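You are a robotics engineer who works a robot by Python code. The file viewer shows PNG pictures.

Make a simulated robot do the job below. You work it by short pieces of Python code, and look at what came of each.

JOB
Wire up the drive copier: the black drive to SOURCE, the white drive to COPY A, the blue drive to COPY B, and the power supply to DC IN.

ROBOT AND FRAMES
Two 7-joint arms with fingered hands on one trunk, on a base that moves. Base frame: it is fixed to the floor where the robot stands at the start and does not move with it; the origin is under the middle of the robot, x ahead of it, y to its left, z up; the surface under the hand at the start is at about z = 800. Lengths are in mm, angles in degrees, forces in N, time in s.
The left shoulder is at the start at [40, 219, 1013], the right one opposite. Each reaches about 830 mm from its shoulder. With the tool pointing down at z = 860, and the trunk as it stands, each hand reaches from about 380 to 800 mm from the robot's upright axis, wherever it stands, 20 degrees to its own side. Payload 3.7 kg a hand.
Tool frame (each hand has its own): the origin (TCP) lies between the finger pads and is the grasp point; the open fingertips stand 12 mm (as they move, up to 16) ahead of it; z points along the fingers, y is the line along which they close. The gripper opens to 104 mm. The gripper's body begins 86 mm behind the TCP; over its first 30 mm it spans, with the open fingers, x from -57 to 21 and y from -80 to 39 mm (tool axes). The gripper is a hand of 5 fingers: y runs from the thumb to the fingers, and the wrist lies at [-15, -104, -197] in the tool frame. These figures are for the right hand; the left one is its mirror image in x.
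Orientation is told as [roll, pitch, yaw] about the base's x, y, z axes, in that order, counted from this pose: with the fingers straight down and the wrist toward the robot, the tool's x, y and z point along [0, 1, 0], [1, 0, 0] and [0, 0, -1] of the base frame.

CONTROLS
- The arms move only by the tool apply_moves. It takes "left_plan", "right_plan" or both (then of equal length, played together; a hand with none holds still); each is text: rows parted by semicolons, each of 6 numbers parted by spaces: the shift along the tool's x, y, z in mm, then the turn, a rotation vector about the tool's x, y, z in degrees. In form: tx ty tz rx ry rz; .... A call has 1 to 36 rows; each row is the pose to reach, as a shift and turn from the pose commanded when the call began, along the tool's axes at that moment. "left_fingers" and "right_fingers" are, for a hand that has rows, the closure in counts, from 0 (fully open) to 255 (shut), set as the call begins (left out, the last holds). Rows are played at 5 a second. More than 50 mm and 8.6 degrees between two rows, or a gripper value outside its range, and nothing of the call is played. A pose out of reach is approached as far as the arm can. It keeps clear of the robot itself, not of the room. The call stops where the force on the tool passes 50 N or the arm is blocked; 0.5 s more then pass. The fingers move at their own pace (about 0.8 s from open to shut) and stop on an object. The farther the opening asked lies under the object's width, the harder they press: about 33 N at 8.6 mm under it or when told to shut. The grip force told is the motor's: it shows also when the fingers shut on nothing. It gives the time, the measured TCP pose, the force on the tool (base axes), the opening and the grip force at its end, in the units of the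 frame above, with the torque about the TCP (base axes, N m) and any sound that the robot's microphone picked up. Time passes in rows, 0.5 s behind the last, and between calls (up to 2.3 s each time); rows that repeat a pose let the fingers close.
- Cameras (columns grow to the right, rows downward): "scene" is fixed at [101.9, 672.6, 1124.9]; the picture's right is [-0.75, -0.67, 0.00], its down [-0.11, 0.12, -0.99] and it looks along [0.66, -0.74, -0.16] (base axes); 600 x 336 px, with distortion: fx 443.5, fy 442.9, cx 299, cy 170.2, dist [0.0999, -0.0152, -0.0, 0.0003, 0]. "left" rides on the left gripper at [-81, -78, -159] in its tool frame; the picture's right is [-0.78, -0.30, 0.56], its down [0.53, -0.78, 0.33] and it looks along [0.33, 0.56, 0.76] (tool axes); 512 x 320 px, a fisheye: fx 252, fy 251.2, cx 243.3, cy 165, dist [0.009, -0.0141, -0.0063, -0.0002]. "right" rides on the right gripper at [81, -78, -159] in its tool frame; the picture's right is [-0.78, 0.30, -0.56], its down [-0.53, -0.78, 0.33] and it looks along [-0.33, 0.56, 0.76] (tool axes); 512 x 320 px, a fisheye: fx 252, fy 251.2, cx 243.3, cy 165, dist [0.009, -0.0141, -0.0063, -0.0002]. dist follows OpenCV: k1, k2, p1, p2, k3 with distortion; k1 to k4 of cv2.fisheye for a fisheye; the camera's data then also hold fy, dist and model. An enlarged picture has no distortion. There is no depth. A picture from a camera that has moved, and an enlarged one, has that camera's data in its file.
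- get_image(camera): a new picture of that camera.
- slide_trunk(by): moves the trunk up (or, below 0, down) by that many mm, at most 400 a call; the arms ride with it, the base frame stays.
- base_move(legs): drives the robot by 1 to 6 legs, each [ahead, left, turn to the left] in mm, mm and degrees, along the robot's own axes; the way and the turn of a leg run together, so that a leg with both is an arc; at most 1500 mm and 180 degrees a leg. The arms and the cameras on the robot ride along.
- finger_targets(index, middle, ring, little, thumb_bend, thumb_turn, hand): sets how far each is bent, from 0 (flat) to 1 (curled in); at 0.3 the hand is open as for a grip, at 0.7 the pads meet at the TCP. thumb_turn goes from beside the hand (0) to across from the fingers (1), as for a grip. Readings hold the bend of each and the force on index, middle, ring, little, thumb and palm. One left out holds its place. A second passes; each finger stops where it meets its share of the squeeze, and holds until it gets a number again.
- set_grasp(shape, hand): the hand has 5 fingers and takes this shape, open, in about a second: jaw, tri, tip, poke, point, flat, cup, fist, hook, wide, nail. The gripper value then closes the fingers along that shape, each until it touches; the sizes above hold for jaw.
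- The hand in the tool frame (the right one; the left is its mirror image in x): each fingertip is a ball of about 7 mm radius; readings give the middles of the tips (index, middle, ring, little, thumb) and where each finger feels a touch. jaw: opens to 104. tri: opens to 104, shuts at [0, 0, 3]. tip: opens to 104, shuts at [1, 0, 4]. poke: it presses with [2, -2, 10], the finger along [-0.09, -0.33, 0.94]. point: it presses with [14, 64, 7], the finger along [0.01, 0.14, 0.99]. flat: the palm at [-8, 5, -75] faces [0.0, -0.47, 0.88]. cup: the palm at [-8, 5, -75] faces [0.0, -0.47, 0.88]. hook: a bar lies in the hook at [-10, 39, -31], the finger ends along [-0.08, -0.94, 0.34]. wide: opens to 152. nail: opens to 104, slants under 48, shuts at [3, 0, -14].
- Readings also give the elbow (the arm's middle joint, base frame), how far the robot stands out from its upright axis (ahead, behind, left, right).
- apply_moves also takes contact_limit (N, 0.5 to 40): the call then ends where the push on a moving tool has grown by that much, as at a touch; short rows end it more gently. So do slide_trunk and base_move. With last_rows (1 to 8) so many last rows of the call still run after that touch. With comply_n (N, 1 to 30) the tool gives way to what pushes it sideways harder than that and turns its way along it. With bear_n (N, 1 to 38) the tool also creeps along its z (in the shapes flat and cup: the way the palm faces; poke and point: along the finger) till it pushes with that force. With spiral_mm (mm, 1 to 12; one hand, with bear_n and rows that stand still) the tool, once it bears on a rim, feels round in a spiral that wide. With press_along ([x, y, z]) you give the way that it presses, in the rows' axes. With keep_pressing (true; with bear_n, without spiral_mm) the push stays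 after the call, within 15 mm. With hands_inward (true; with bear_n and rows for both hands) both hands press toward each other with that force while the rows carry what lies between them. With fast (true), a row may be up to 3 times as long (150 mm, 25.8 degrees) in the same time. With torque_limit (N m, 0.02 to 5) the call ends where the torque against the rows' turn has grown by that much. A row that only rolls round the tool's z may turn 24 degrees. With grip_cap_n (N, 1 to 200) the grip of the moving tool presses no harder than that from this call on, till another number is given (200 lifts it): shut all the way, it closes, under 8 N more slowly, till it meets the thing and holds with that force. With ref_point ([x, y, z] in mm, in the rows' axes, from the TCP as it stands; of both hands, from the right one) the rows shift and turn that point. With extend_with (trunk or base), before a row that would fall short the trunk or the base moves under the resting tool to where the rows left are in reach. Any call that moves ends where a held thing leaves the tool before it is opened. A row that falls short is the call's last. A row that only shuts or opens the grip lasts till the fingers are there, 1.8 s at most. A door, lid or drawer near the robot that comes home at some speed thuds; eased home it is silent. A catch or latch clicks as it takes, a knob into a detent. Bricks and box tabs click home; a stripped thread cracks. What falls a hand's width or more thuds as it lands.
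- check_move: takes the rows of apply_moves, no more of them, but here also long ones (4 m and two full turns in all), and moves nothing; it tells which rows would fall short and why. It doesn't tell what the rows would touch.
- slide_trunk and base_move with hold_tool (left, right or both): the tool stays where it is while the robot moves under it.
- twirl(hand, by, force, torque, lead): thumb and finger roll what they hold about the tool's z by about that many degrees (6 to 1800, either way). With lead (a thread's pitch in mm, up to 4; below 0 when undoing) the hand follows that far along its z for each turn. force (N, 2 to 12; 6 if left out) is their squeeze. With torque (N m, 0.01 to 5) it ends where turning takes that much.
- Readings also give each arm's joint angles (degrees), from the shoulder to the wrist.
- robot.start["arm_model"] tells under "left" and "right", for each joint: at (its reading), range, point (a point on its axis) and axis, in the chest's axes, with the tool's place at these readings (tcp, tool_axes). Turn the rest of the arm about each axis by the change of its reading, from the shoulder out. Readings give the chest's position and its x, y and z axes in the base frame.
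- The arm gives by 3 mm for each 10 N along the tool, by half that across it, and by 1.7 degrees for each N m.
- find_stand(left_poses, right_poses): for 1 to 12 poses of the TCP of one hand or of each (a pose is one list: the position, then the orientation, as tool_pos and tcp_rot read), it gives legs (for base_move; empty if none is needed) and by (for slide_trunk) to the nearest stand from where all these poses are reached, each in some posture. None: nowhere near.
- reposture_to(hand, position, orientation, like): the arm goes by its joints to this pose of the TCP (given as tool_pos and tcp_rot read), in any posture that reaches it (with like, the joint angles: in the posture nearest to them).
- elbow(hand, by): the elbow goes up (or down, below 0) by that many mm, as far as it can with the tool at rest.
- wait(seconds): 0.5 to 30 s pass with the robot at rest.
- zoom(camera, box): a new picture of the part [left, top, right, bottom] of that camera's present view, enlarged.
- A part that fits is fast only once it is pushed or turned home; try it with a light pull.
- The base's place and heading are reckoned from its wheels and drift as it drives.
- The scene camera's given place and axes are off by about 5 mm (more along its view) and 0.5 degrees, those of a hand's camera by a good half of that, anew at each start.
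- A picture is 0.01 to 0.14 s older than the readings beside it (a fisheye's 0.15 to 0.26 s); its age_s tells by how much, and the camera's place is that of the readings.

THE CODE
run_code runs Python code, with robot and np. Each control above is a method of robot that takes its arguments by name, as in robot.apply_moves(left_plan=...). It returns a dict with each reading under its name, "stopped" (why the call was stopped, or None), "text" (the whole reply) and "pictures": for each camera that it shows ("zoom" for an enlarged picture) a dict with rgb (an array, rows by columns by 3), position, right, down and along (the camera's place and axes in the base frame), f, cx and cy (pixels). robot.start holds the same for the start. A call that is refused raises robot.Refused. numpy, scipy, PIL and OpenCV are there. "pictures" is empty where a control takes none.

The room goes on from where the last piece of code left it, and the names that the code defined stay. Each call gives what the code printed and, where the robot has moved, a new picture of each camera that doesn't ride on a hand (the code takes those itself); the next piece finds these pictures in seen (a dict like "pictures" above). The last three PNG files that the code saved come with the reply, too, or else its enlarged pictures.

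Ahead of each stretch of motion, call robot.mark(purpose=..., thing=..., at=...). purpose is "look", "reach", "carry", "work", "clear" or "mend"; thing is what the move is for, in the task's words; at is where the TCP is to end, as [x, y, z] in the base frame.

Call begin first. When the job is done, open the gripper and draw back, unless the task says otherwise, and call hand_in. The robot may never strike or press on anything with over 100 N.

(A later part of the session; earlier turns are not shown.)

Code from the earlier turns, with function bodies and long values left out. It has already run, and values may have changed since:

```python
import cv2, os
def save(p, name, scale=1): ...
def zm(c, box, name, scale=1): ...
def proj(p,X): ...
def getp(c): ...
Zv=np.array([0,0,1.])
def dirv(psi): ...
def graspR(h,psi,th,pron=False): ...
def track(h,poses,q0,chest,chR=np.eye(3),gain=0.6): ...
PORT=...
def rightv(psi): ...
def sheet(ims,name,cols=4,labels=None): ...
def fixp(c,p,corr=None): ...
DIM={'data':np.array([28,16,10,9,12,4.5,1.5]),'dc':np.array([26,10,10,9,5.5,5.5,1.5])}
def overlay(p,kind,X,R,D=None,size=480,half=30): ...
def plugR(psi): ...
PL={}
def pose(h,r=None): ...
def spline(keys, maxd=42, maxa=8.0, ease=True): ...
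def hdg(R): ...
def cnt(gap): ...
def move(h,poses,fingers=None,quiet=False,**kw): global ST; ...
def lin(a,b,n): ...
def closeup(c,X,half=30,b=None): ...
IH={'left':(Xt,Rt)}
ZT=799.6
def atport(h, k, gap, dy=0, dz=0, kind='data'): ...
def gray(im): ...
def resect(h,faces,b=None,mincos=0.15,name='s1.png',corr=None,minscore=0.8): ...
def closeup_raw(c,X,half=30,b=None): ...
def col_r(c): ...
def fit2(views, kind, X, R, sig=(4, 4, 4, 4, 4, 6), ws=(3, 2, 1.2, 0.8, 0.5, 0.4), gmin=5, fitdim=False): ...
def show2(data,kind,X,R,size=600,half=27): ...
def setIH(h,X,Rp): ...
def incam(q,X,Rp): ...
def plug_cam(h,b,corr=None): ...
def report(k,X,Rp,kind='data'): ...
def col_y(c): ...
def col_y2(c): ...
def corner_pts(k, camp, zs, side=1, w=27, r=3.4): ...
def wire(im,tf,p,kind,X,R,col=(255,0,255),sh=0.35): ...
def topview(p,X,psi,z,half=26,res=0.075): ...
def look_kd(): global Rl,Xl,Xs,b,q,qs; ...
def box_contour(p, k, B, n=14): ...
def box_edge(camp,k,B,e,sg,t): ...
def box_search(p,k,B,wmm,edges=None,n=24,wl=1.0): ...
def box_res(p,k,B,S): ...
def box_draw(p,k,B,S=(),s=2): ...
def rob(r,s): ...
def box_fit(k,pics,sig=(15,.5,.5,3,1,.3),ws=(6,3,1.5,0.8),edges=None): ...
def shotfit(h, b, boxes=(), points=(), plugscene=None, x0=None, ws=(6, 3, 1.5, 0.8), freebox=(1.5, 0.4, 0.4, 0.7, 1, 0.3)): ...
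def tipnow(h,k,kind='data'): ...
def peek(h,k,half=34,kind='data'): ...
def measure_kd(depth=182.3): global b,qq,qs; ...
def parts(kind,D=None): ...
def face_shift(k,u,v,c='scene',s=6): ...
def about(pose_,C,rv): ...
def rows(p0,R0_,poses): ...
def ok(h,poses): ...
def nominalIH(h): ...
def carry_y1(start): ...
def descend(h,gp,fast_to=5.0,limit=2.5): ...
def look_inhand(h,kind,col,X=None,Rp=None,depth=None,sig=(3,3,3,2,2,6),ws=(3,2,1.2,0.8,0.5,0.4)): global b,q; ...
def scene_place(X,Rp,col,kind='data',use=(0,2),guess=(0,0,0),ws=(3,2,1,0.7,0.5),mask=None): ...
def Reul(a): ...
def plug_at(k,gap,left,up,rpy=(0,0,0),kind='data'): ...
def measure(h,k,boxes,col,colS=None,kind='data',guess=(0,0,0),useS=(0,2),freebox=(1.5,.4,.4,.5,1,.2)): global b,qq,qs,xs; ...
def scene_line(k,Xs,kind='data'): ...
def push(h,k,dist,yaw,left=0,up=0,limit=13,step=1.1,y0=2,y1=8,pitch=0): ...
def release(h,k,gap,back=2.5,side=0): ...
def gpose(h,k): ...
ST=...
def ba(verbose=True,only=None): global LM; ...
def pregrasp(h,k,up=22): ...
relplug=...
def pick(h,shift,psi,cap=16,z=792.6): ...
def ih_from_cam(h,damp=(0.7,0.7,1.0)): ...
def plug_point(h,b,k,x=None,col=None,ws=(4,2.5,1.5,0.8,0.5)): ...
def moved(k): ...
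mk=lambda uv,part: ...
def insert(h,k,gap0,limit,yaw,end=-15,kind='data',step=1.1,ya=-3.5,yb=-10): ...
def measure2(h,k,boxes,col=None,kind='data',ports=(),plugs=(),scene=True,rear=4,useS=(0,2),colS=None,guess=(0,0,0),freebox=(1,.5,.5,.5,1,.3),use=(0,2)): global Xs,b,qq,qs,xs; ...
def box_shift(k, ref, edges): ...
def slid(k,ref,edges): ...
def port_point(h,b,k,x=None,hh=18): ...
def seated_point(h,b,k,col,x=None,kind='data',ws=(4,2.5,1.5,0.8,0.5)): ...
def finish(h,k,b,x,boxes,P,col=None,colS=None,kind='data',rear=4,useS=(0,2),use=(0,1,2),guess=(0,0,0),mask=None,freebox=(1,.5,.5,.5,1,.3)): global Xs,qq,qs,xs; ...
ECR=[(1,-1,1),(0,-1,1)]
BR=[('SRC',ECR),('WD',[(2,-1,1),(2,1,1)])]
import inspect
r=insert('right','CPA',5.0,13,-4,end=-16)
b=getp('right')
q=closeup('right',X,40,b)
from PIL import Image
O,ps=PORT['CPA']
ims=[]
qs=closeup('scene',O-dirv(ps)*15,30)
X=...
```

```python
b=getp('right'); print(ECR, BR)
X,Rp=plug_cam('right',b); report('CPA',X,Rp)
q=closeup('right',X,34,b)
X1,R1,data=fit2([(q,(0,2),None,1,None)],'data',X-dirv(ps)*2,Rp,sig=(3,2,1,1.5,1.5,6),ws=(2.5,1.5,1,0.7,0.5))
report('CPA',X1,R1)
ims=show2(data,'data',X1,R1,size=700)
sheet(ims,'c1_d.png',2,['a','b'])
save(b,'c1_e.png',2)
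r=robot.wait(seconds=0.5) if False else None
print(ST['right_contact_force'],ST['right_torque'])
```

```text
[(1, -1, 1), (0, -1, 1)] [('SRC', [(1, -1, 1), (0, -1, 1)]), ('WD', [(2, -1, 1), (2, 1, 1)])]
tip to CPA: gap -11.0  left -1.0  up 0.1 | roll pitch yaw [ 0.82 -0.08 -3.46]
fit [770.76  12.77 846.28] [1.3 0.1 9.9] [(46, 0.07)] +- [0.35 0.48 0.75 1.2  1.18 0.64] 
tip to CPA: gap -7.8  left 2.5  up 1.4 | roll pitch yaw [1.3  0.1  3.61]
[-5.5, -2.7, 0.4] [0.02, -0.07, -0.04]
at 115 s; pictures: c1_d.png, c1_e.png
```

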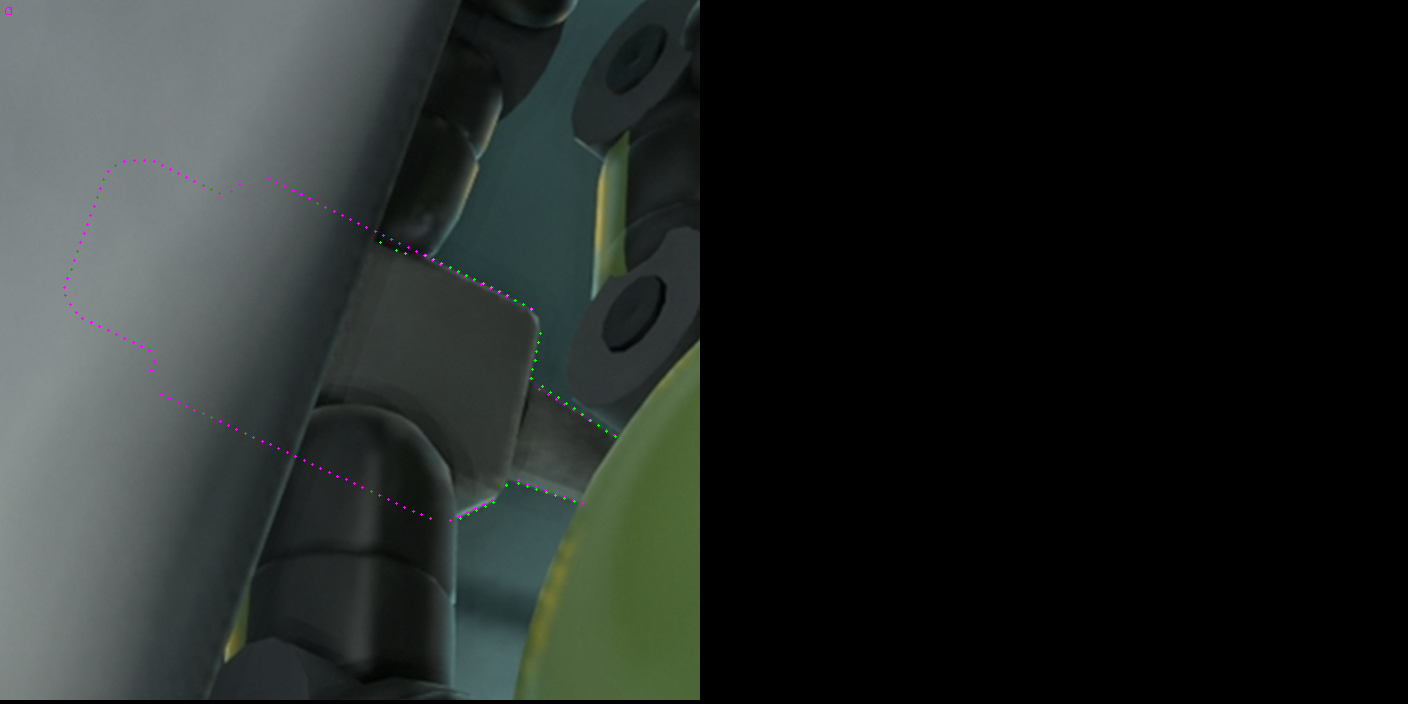

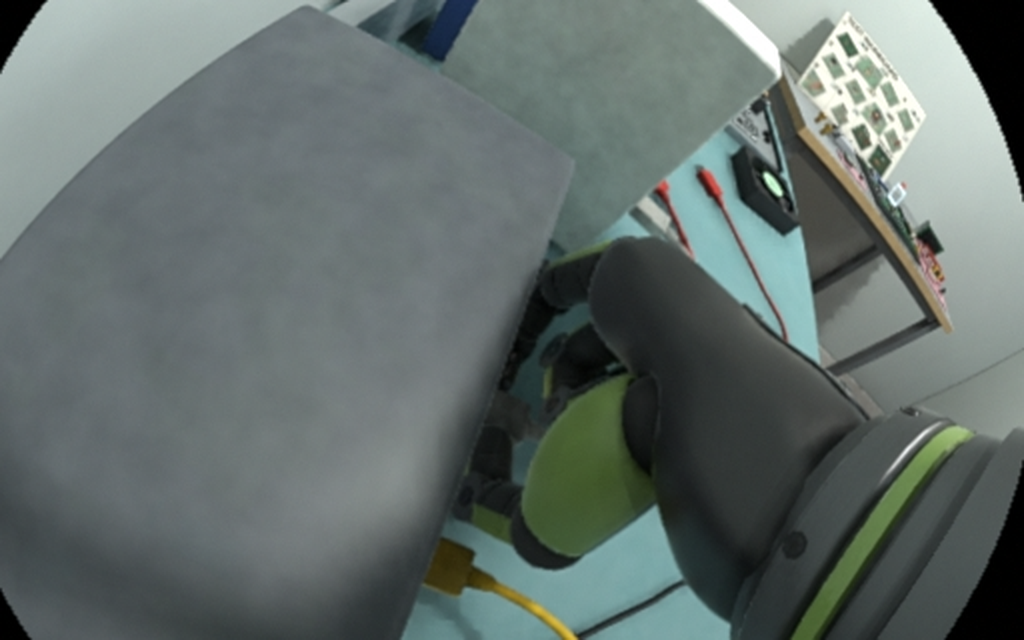

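```python
p,R=pose('right'); O,ps=PORT['CPA']; d=dirv(ps)
C=O-d*14
path=[]
for s,a in [(-0.6,-2.5),(-0.8,-5),(0,-6),(1.1,-6.3),(2.2,-6.6),(3.3,-7),(4.4,-7),(5.5,-7),(6.6,-7),(7.7,-7),(8.8,-7),(8.8,-7)]:
    pp,RR=about((p,R),C,Zv*a); path.append((pp+d*s,RR))
r=move('right',path,contact_limit=9); tipnow('right','CPA')
print([l for l in r['text'].split('\n') if 'heard' in l or 'sound' in l])
```

```text
t 117.2 stopped: stopped in row 11 (right hand): the force on the tool changed by as much as was asked; the commanded pose now lies on the row's line, as far along as the tool got | chest [243.9, 47.4, 1214.2] robot [243.0, 47.2, 0.1]
  right [771.1, 11.6, 833.1] [8.2, -0.1, -89.5] F [-4.4, -1.2, 0.0] Tq [-0.01, -0.11, 0.12] gap 10.1 grip 15.1 
    q [71.7, -5.0, -98.8, 54.4, -124.5, 103.8, -24.6] elbow [579.2, -128.0, 1112.6] tips [6.5, 11.7, -13.6] [4.0, -14.1, -15.4] ff [15.1, 0.1, 0.1, 0.0, 14.1, 0.0]
  > right_touch: [[6.1, 7.8, -10.5], -, -, -, [5.1, -9.5, -13.2]]
  > right joints allow a turn about the tool's z of: [40.0, -160.0]
  > heard: snap
  > stopped in row 11 (right hand): the force on the tool changed by as much as was asked; the commanded pose now lies on the row's line, as far along as the tool got
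  err [-7.69  0.85 -0.2 ] [ 0.  -0.2  0.1]
tip to CPA: gap -10.8  left -2.6  up -0.4 | roll pitch yaw [ -0.2   -0.13 -10.6 ]
['heard: snap']
at 117 s; pictures: scene
```

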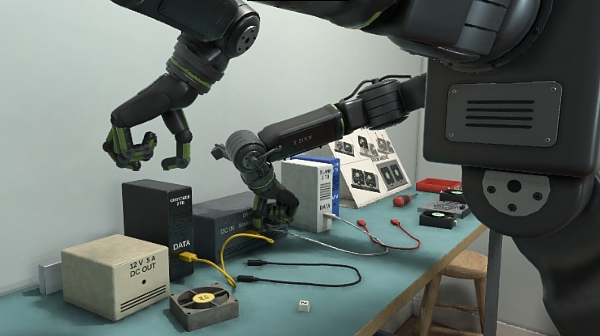

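```python
b=getp('right')
q=closeup('right',PORT['CPA'][0]+np.array([-18,28,0]),50,b); save(q,'c2_a.png',1.6)
qs=closeup('scene',np.array([680,-280,815.]),110); save(qs,'c2_b.png',2)
print(PL['r1'][0],hdg(PL['r1'][1]),PL['r2'][0],hdg(PL['r2'][1]))
```

```text
[ 720.17 -272.44  804.6 ] -40.775479247684856 [ 661.16 -340.63  804.59] -40.831736108151816
at 117 s; pictures: c2_a.png, c2_b.png
```

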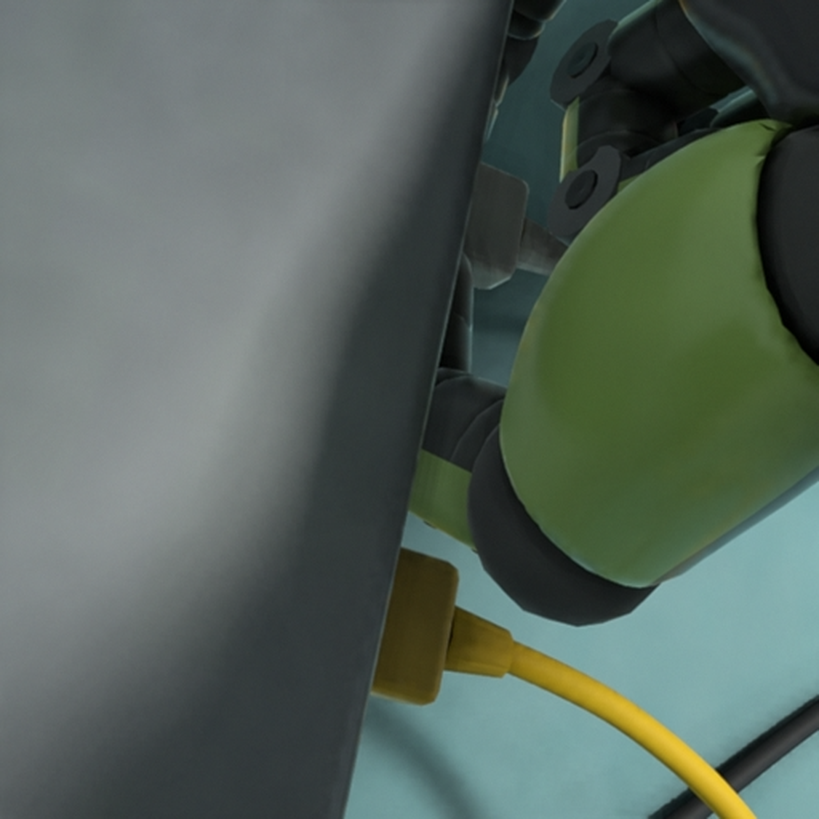

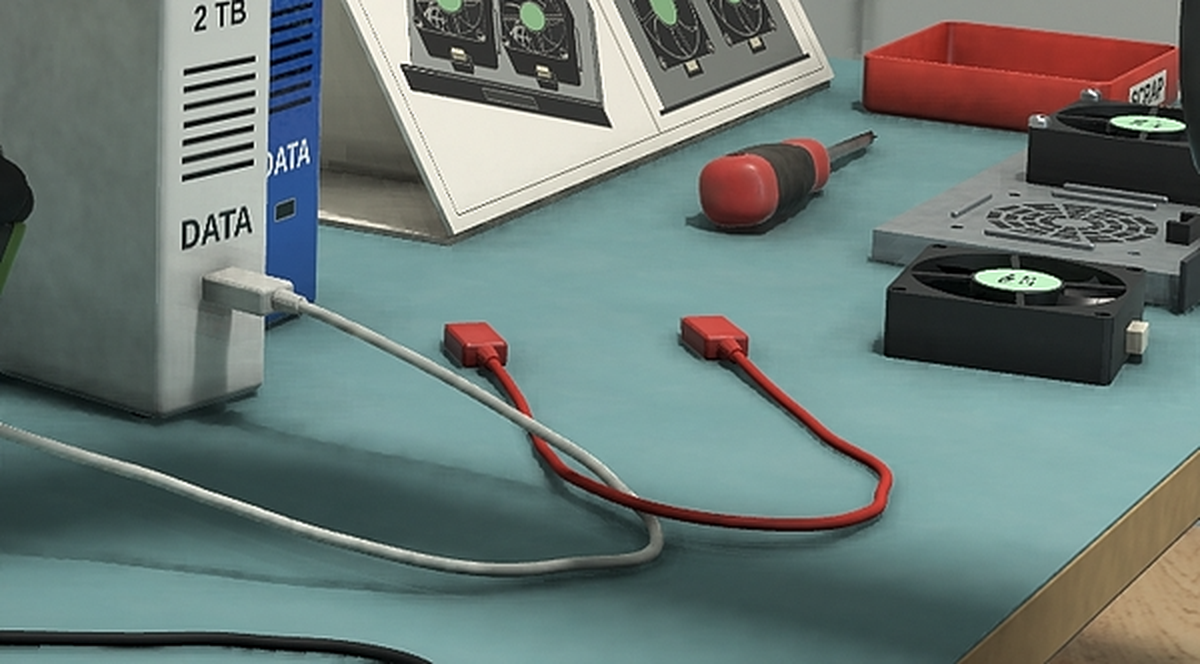

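```python
h='right'; p,R=pose(h); O,ps=PORT['CPA']; d=dirv(ps)
Rs=graspR(h,ps-3,8)
p1=p-d*3+rightv(ps)*0.8
rel=[(p-d*1.5+rightv(ps)*0.4,R),(p1,lin((p,R),(p,Rs),[0.3])[0][1]),(p1-d*1+Zv*2,lin((p,R),(p,Rs),[0.7])[0][1]),(p1-d*3+Zv*12,Rs),(p1-d*9+Zv*30,Rs)]
pg=pregrasp(h,'r2',22); print(pg[0])
keys=[rel[-1],(np.array([722,-15,895.]),graspR(h,-2,8)),(np.array([655,-120,905.]),graspR(h,-18,8)),(np.array([642,-270,885.]),graspR(h,-36,8)),(pg[0]+[-3,3,25],pg[1]),pg]
trav=spline(keys,maxd=45)
print(len(trav),ok(h,rel+trav))
for t in track(h,rel+trav,ST['right_joint angles'],np.array(ST['chest position']))[::3]: print(np.round(t[0]),round(t[1],1),round(t[3]),t[4])
```

```text
[ 657.98 -339.21  814.42]
every row is in reach
12 True
[  79.   -7. -114.   55. -108.   96.  -21.] 0.0 16 [ 587.64 -113.48 1146.86]
[  82.   -5. -115.   60. -107.   96.  -20.] 0.0 18 [ 592.14 -123.59 1160.82]
[  94.    1. -119.   81.  -94.   97.   -5.] 0.0 18 [ 600.02 -161.47 1227.24]
[  98.   19. -122.  103.  -89.   97.   12.] 0.0 18 [ 585.96 -260.13 1246.82]
[  93.   41. -120.  105.  -96.  100.   11.] 0.0 15 [ 533.64 -365.71 1220.22]
[  80.   49. -113.   91. -107.   97.    1.] 0.0 18 [ 500.82 -397.51 1169.97]
at 117 s; pictures: scene
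```

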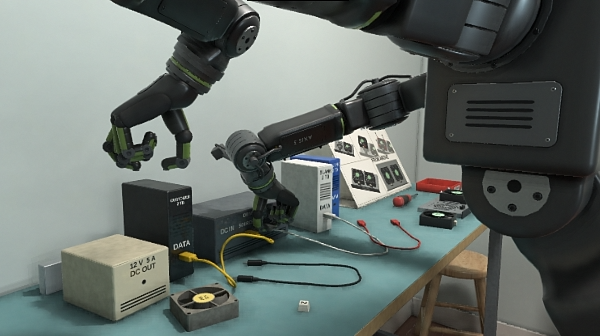

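```python
for k in('r1','r2'):
    try: moved(k)
    except Exception as e: print(k,e)
robot.mark(purpose='clear',thing='white cable plug in COPY A',at=[float(v) for v in rel[-1][0]])
r=move(h,rel,cnt(19))
robot.mark(purpose='reach',thing='red cable plug for COPY B',at=[float(v) for v in pg[0]])
r=move(h,trav,cnt(27))
shift,psi,ims=relplug(h,'r2',col_r)
sheet(ims,'c3_a.png',2,['r2'])
qs=closeup('scene',PORT['CPA'][0]+[-15,20,0],60); save(qs,'c3_b.png',2)
```

```text
r1 moved in scene view -0.05 -0.15 0.98
r2 moved in scene view -0.05 0.0 0.95
t 118.6 stopped: None | chest [244.1, 47.8, 1213.3] robot [242.9, 47.3, 0.1]
  right [761.9, 7.0, 863.4] [8.2, 0.1, -86.8] F [0.0, -1.1, 0.0] Tq [0.02, 0.0, -0.02] gap 19.5 grip 0.0 
    q [74.9, -0.7, -97.7, 65.3, -122.9, 107.9, -22.9] elbow [586.9, -151.4, 1127.9] tips [2.6, 16.9, -13.7] [1.7, -18.2, -15.0] ff [0.0, 0.0, 0.0, 0.1, 0.1, 0.1]
  > right joints allow a turn about the tool's z of: [230.0, -160.0]
  err [ 2.64 -2.49  0.3 ] [ 0.11 -0.19 -0.09]
t 121.5 stopped: None | chest [243.4, 45.0, 1219.1] robot [242.9, 47.3, 0.1]
  right [657.4, -339.6, 816.0] [7.7, -0.2, -130.9] F [-0.4, 0.0, -0.4] Tq [0.01, -0.01, -0.02] gap 27.2 grip 0.2 
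    q [85.1, 45.0, -123.9, 88.8, -101.4, 89.6, 2.3] elbow [516.7, -385.9, 1189.1] tips [1.9, 21.2, -14.0] [2.4, -21.8, -14.9] ff [0.0, 0.0, 0.0, 0.0, 0.1, 0.0]
  > right joints allow a turn about the tool's z of: [180.0, -90.0]
  err [-0.58 -0.39  1.58] [ 0.05  0.36 -0.07]
fit [ 662.95 -339.07  803.95] [  0.1    0.03 -40.92] [(110, 0.06)] +- [0.04 0.03 0.05 0.29 0.3  0.18] 
camera asks for a shift of [3.93 0.24] | map asks [0.58 0.39] | heading -40.9 | reading [ 657.4 -339.6  816. ] camera [ 655.84 -337.88  814.68]
at 121 s; pictures: scene, c3_a.png, c3_b.png
```

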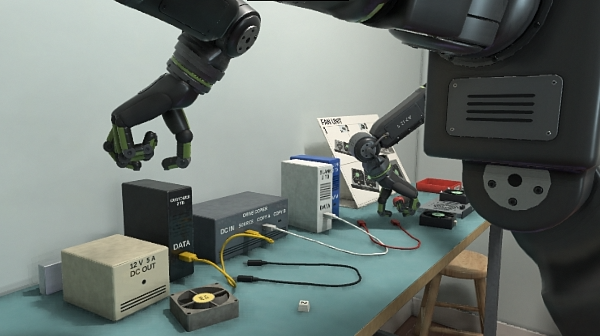

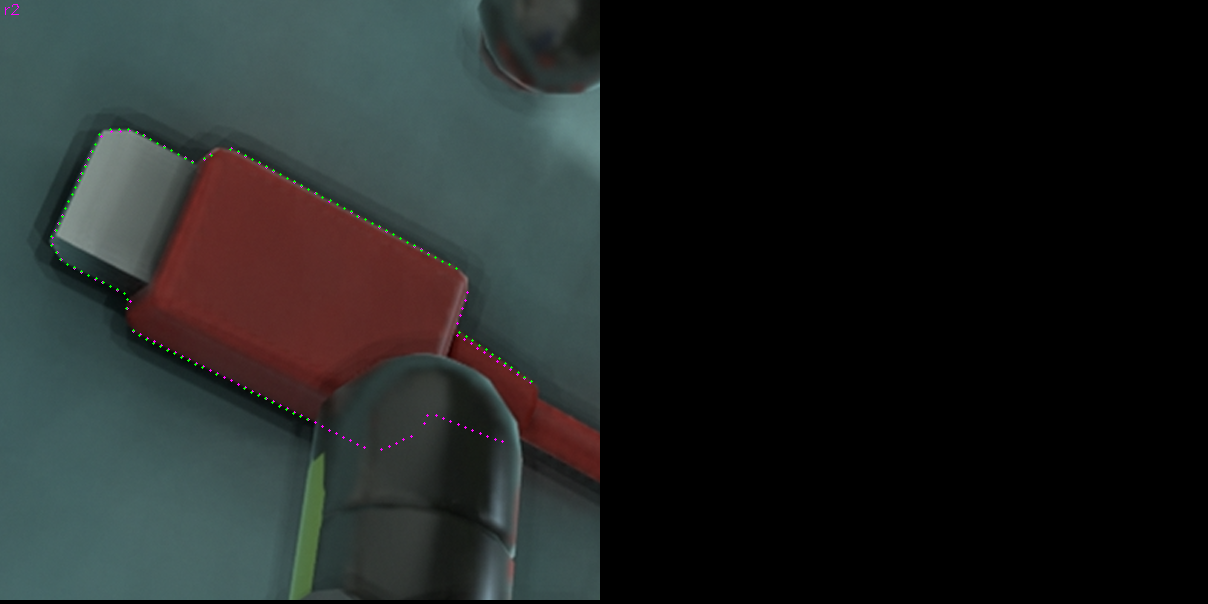

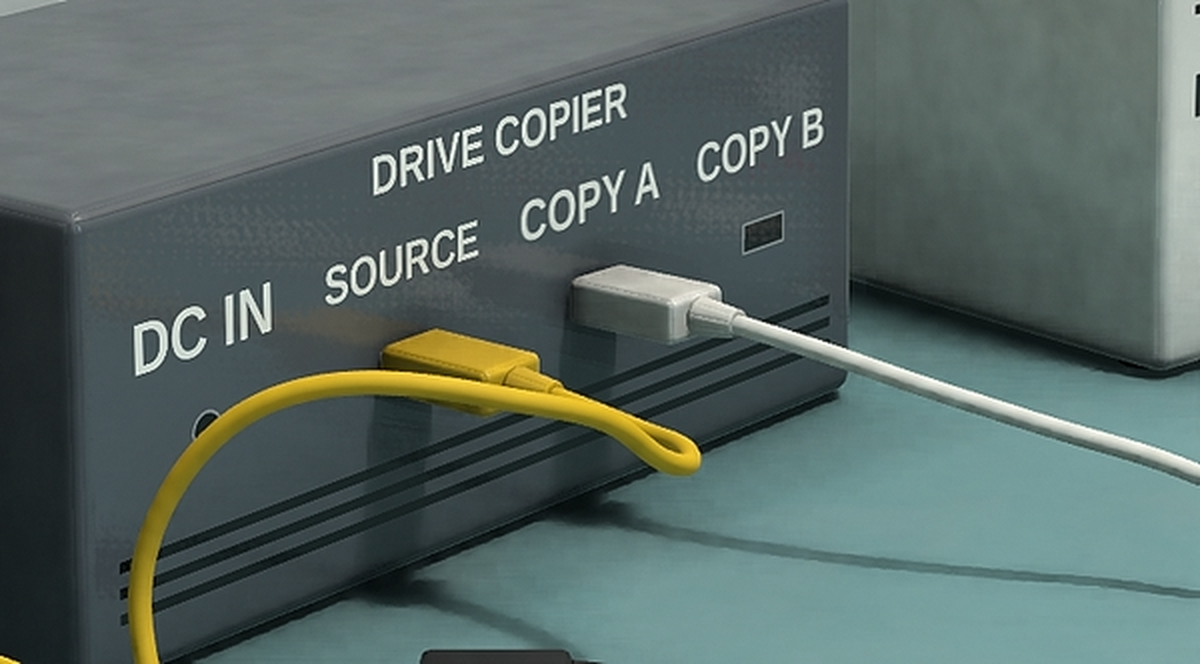

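```python
okp=pick(h,shift,psi,cap=16); print(okp)
if okp:
    ims=look_inhand(h,'data',col_r,X=np.r_[pose(h)[0][:2]+(PL['r2'][0][:2]-gpose(h,'r2')[0][:2]),ZT+5],Rp=plugR(psi))
    sheet(ims,'c4_a.png',2,['r2'])
```

```text
t 124.2 stopped: stopped in row 11 (right hand): the force on the tool changed by as much as was asked; the commanded pose now lies on the row's line, as far along as the tool got | chest [243.4, 45.1, 1219.0] robot [242.9, 47.3, 0.1]
  right [661.1, -337.3, 792.9] [8.2, -0.3, -130.8] F [-0.2, 0.6, 0.5] Tq [0.01, -0.01, 0.03] gap 27.7 grip 0.0 
    q [82.0, 42.8, -123.9, 84.8, -102.3, 87.4, 2.3] elbow [522.1, -377.4, 1175.0] tips [1.9, 21.2, -14.0] [1.9, -21.3, -14.7] ff [0.1, 0.0, 0.1, 0.0, 0.4, 0.0]
  > right_touch: [-, -, -, -, [-3.3, -23.9, -7.7]]
  > right joints allow a turn about the tool's z of: [180.0, -90.0]
  > stopped in row 11 (right hand): the force on the tool changed by as much as was asked; the commanded pose now lies on the row's line, as far along as the tool got
  err [-0.23  2.06  3.5 ] [-0.36  0.04  0.12]
t 125.8 stopped: None | chest [243.0, 45.2, 1219.1] robot [242.9, 47.3, 0.1]
  right [660.2, -340.0, 794.0] [8.3, -0.2, -130.9] F [-1.1, -0.5, 2.7] Tq [-0.01, 0.04, 0.03] gap 11.3 grip 15.8 
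    q [82.1, 42.9, -123.9, 85.0, -102.4, 87.5, 2.3] elbow [522.1, -377.4, 1175.0] tips [3.2, 12.3, -12.8] [3.5, -14.4, -15.3] ff [14.4, 0.1, 0.0, 0.0, 14.0, 0.0]
  > left_mean force: [0.24, 0.03, 0.01]
  > right_mean force: [-0.17, 0.02, 0.78]
  > right_touch: [[-0.2, 6.5, -8.7], -, -, -, [1.2, -10.5, -10.9]]
  > right joints allow a turn about the tool's z of: [180.0, -90.0]
  err [-0.9 -2.7  1.1] [ 0.01 -0.14 -0.1 ]
True
fit [ 663.58 -340.77  803.14] [ -0.95  -0.27 -41.74] [(103, 0.07)] +- [0.1  0.21 0.39 1.28 1.13 0.57] 
in camera [ -0.95  29.06 180.86] range 183.2 | in tool [ 5.04 -0.73 -9.81] | turn to tool [-0.63 -0.06 -0.83]
at 126 s; pictures: scene, c4_a.png
```

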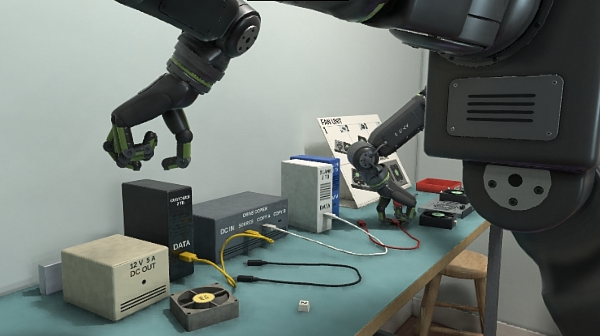

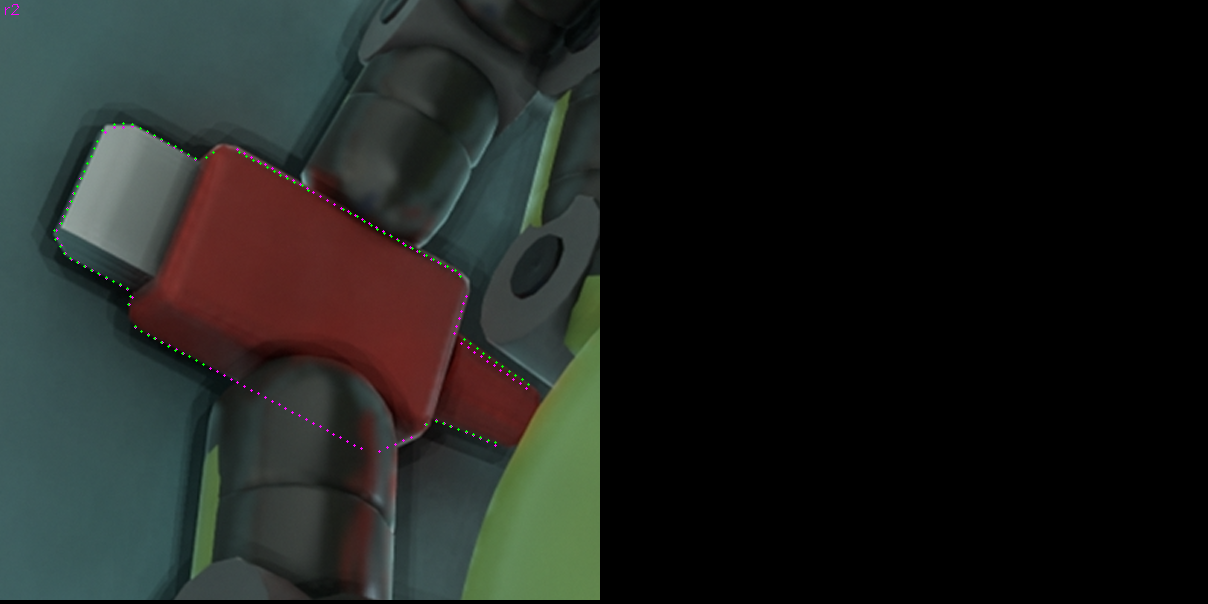

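```python
ih_from_cam(h); print(IH[h][0])
p,R=pose(h)
lk=atport(h,'CPB',80,0,8)
keys=[(p+Zv*20,R),(np.array([652,-285,868.]),graspR(h,-34,8)),(np.array([640,-180,884.]),graspR(h,-16,8)),(np.array([658,-88,868.]),graspR(h,0,8)),lk]
path=[(p+Zv*4,R),(p+Zv*11,R),(p+Zv*20,R)]+spline(keys,maxd=38)
print(len(path),lk[0])
if ok(h,path):
    robot.mark(purpose='carry',thing='red cable plug to COPY B',at=[float(v) for v in lk[0]])
    r=move(h,path)
    ims=look_inhand(h,'data',col_r); sheet(ims,'c5_a.png',2,['r2']); save(b,'c5_b.png',2)
```

```text
[ 5.04 -0.73 -9.81]
14 [686.31 -55.73 842.4 ]
every row is in reach
t 129.1 stopped: None | chest [244.1, 47.4, 1217.5] robot [242.9, 47.3, 0.1]
  right [686.4, -53.6, 841.9] [7.9, 0.6, -82.6] F [-0.1, -0.1, -0.1] Tq [0.0, -0.01, 0.01] gap 10.1 grip 16.0 
    q [85.9, 9.8, -119.8, 93.8, -109.4, 95.0, -4.8] elbow [595.2, -209.6, 1184.8] tips [5.9, 11.0, -13.5] [3.5, -15.3, -15.1] ff [13.6, 0.0, 0.0, 0.0, 13.7, 0.0]
  > right_touch: [[3.5, 7.6, -9.6], -, -, -, [3.4, -8.8, -11.7]]
  > right joints allow a turn about the tool's z of: [210.0, -80.0]
  err [ 0.09  2.13 -0.5 ] [0.15 0.08 0.28]
fit [691.07 -52.94 851.92] [ 0.09 -0.36  9.26] [(105, 0.04)] +- [0.1  0.18 0.35 1.35 0.82 0.39] 
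in camera [ -2.43  28.48 182.2 ] range 184.4 | in tool [ 6.11  0.07 -8.21] | turn to tool [-0.49 -0.39  1.93]
at 129 s; pictures: scene, c5_a.png, c5_b.png
```

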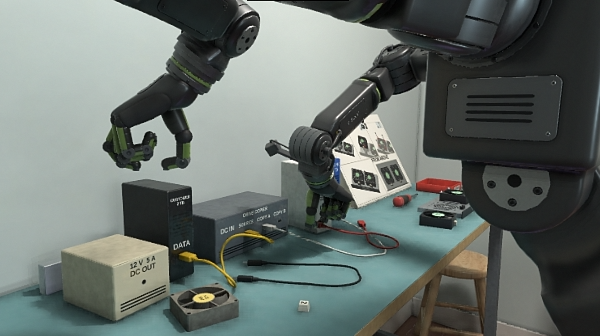

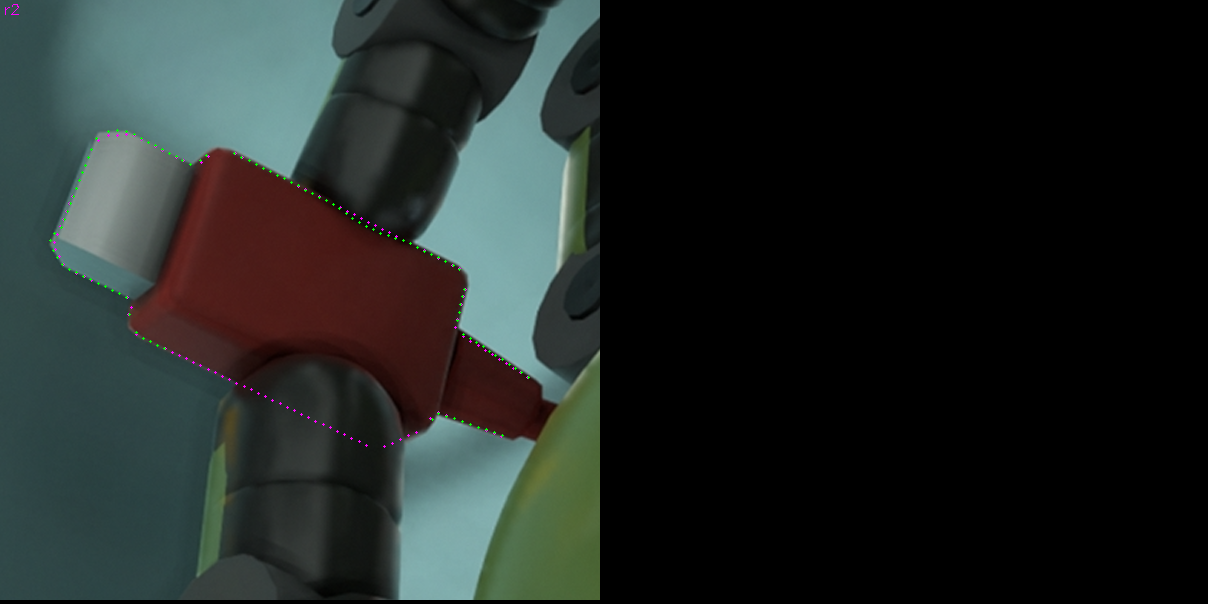

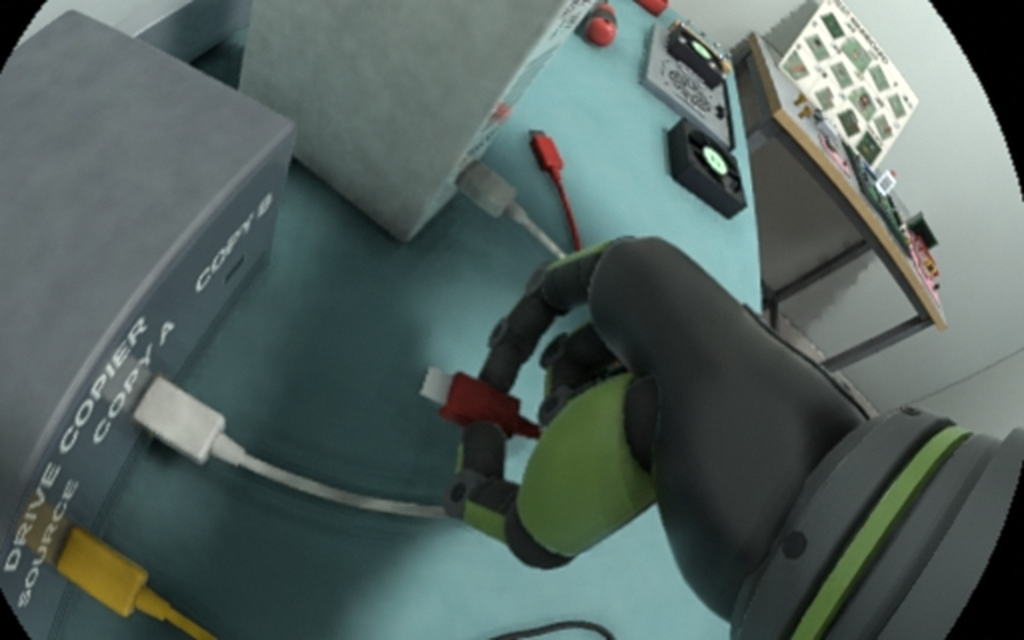

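```python
x,SS,dB=shotfit(h,b,BR,ws=(7,4,2,1))
P=port_point(h,b,'CPB',x); ims=[]
for k,col in(('SRC',col_y),('CPA',None),('WD',None)):
    a,im=seated_point(h,b,k,col,x); P+=a; ims+=im
x,SS,dB=shotfit(h,b,BR,P,x0=x,ws=(2,1))
Xn,Rn,im=finish(h,'CPB',b,x,BR,P,col_r,col_r)
sheet([cv2.resize(i,(450,450)) for i in ims+im],'c6_a.png',3)
```

```text
shot [ 0.09  1.6   0.97 -0.24  0.17  0.24] +- [1.86 1.68 2.25 0.43 0.36 0.23] box [ 0.    0.    0.04  0.11 -0.   -0.01  0.34  0.02  0.   -0.   -0.   -0.01] [(24, 0.14), (9, 0.22)] points [] scene []
port CPB 0.89 [-0.3  1.5]
fit [765.92  68.16 844.83] [-1.12  0.14  6.22] [(93, 0.18)] +- [0.06 0.02 0.05 0.42 0.47 0.17] 
fit [771.9   12.46 844.84] [2.11 0.18 6.12] [(140, 0.16)] +- [0.03 0.03 0.05 0.42 0.48 0.15] 
fit [ 734.85 -154.04  844.78] [ 0.43 -0.61 -3.53] [(128, 0.02)] +- [0.04 0.06 0.05 0.32 0.3  0.31] 
shot [ 0.13  0.87 -1.08  0.01  0.52 -0.08] +- [0.7  1.01 0.41 0.25 0.2  0.2 ] box [ 0.    0.    0.3   0.87  0.   -0.1   0.86  0.06 -0.    0.   -0.   -0.02] [(24, 0.51), (9, 0.16)] points [0.4, 0.9, 0.8, 0.8] scene []
fit [689.66 -52.46 852.94] [-0.3  -0.3   8.16] [(107, 0.05)] +- [0.11 0.17 0.34 0.89 0.69 0.34] 
hand camera: tip to CPB: gap 79.9  left 2.9  up 8.2 | roll pitch yaw [-0.3  -0.3   1.87]
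range 184.7, moved in the fingers [ 0.34 -0.08 -0.39] [-0.17 -0.38 -0.95]
fit [690.97 -52.6  854.28] [-0.29 -0.31  8.15] [(25, 0.74)] +- [1.45 2.47 0.87 0.1  0.1  0.1 ] 
scene: if the body is centred sideways, gap 77.4, body up 8.8 (gap grows 0.65 per mm left)
shot [-0.6  -0.86 -1.93 -0.39  0.84 -0.43] +- [0.67 0.77 0.29 0.2  0.19 0.15] box [ 0.   -0.    0.27  0.25 -0.   -0.06  0.68  0.16 -0.    0.   -0.   -0.03] [(24, 0.72), (9, 0.13)] points [0.7, 0.1, 1.0, 0.6] scene [2.6]
together: tip to CPB: gap 80.0  left 3.0  up 9.1 | roll pitch yaw [-0.05  0.29  1.87]
at 129 s; pictures: c6_a.png
```

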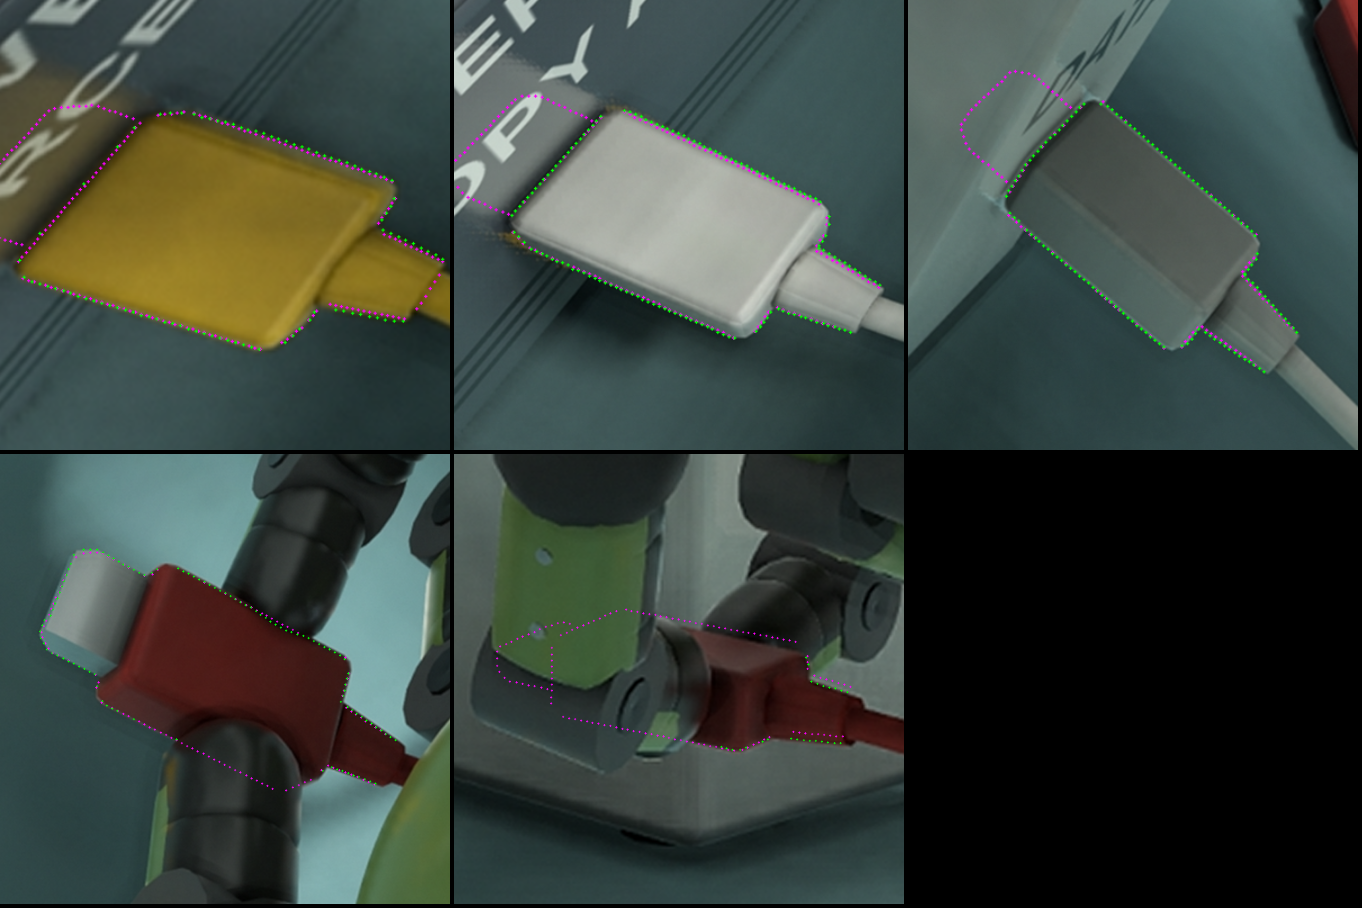

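```python
qq=fixp(h,closeup_raw(h,Xn,34,b),x); Xl,Rl=plug_cam(h,b,x)
qs=closeup('scene',Xl,22); u0=proj(qs,Xl-Rl[:,0]*5)[0]
Xs,Rs_,data=fit2([(qs,(0,2),col_r,1,lambda uv,part:uv[:,0]>u0)],'data',Xl-Zv*0.5,Rl,sig=(3,3,3,6,3,.3),ws=(2.5,1.5,1,0.7,0.5)); scene_line('CPB',Xs); report('CPB',Xs,Rs_)
ims=show2(data,'data',Xs,Rs_,size=800)
Xj,Rj,data=fit2([(qq,(0,1,2),col_r,1,None),(qs,(0,2),col_r,1,lambda uv,part:uv[:,0]>u0)],'data',Xl-Zv*0.5,Rl,sig=(3,3,3,6,3,3),ws=(2.5,1.5,1,0.7,0.5)); report('CPB',Xj,Rj)
ims+=show2(data,'data',Xj,Rj,size=800)[1:]
sheet(ims,'c7_a.png',2)
im=np.asarray(qs['rgb']).astype(np.float32); im=(np.clip(im/140,0,1)**0.7*255).astype(np.uint8); Image.fromarray(im).resize((im.shape[1]*2,im.shape[0]*2),Image.LANCZOS).save('c7_b.png')
```

```text
fit [691.15 -52.66 854.41] [ 4.6  -3.13  8.08] [(25, 0.05)] +- [1.42 2.45 0.87 1.07 0.74 0.3 ] 
scene: if the body is centred sideways, gap 77.3, body up 9.0 (gap grows 0.65 per mm left)
tip to CPB: gap 78.5  left 2.5  up 10.8 | roll pitch yaw [ 4.6  -3.13  1.79]
fit [689.96 -51.39 854.81] [ 4.45 -2.99  9.16] [(102, 0.09), (26, 0.14)] +- [0.07 0.08 0.14 0.79 0.49 0.29] 
tip to CPB: gap 79.6  left 4.3  up 11.2 | roll pitch yaw [ 4.45 -2.99  2.87]
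at 129 s; pictures: c7_a.png, c7_b.png
```

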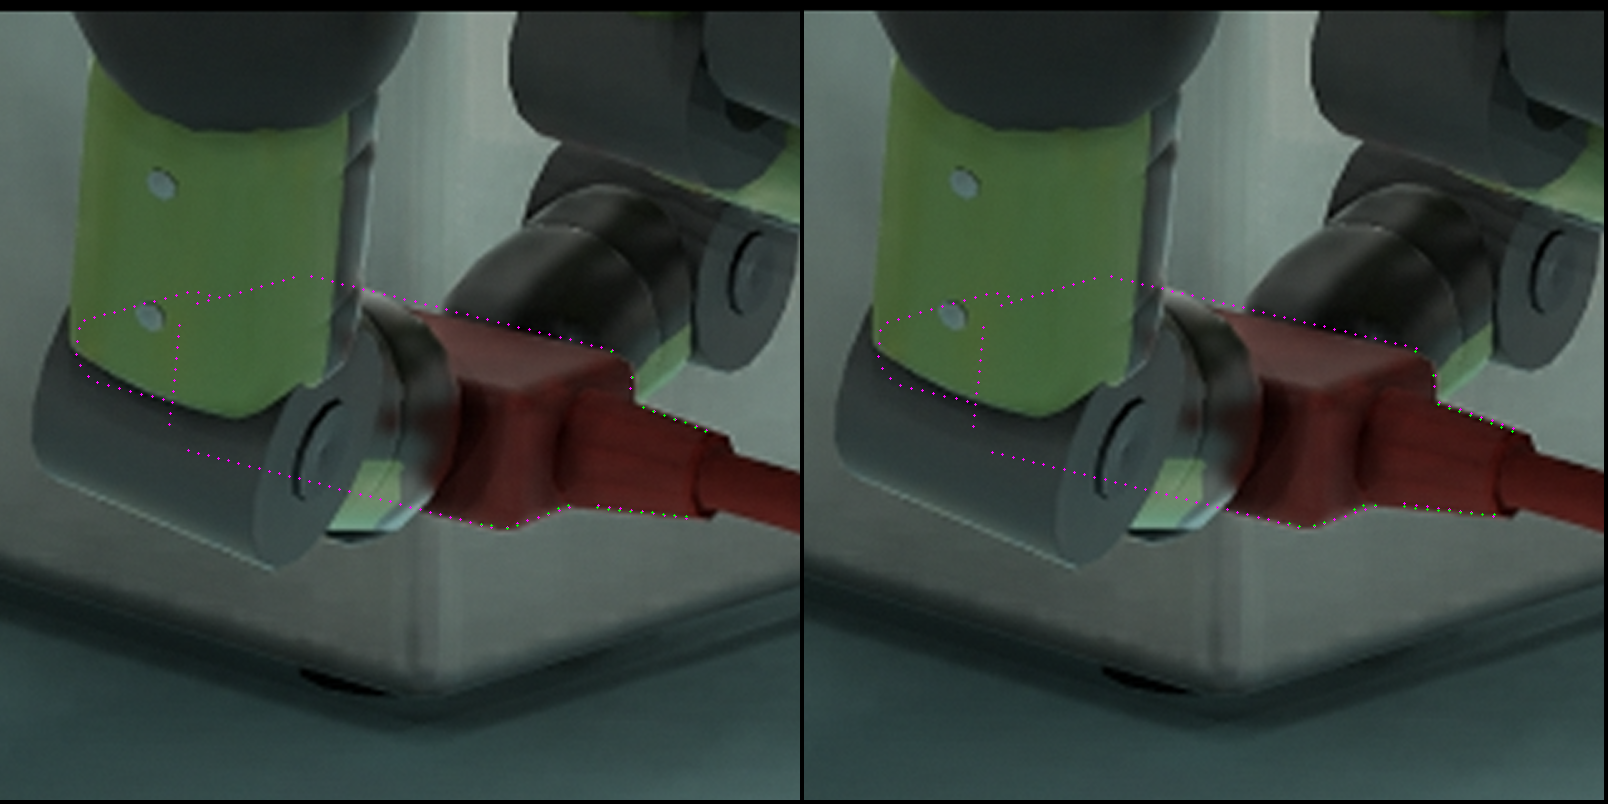

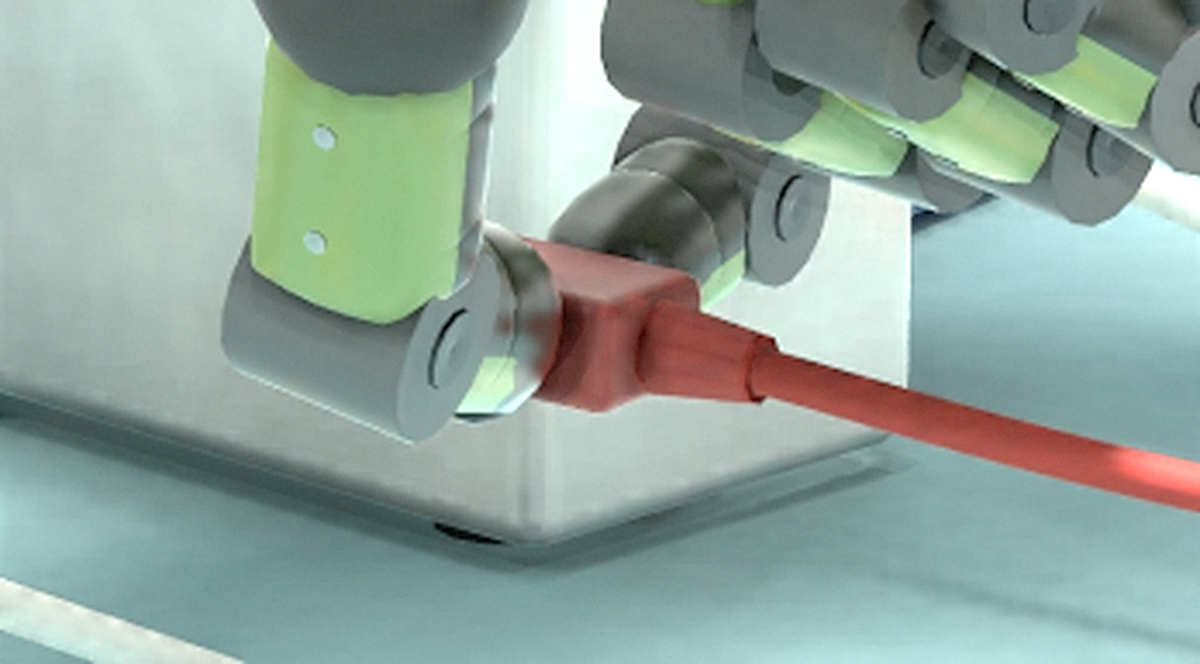

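```python
def red(p):
    im=np.asarray(p['rgb']).astype(np.float32); a=im[...,0]-0.5*(im[...,1]+im[...,2]); a=255/(1+np.exp(-(a-7)/7.))
    q=dict((k,v) for k,v in p.items() if not k.startswith('_')); q['rgb']=np.repeat(a[...,None],3,2).astype(np.uint8); return q
qr=red(qs); u0=proj(qs,Xl+Rl[:,0]*2)[0]
for w in (1,):
    Xs,Rs_,data=fit2([(qr,(0,2),lambda c:c[...,0]>128,1,lambda uv,part:uv[:,0]>u0)],'data',Xj,Rj,sig=(3,3,3,8,4,.3),ws=(1.5,1,0.7,0.5)); scene_line('CPB',Xs); report('CPB',Xs,Rs_)
ims=show2(data,'data',Xs,Rs_,size=700)+[overlay(qs,'data',Xs,Rs_,size=700,half=22)]
sheet(ims,'c8_a.png',2)
```

```text
fit [689.29 -50.91 854.71] [ 3.81 -2.24  9.17] [(55, 0.05)] +- [1.34 2.55 0.71 0.44 0.35 0.29] 
scene: if the body is centred sideways, gap 77.7, body up 8.6 (gap grows 0.65 per mm left)
tip to CPB: gap 80.2  left 4.9  up 10.8 | roll pitch yaw [ 3.81 -2.24  2.88]
at 129 s; pictures: c8_a.png
```

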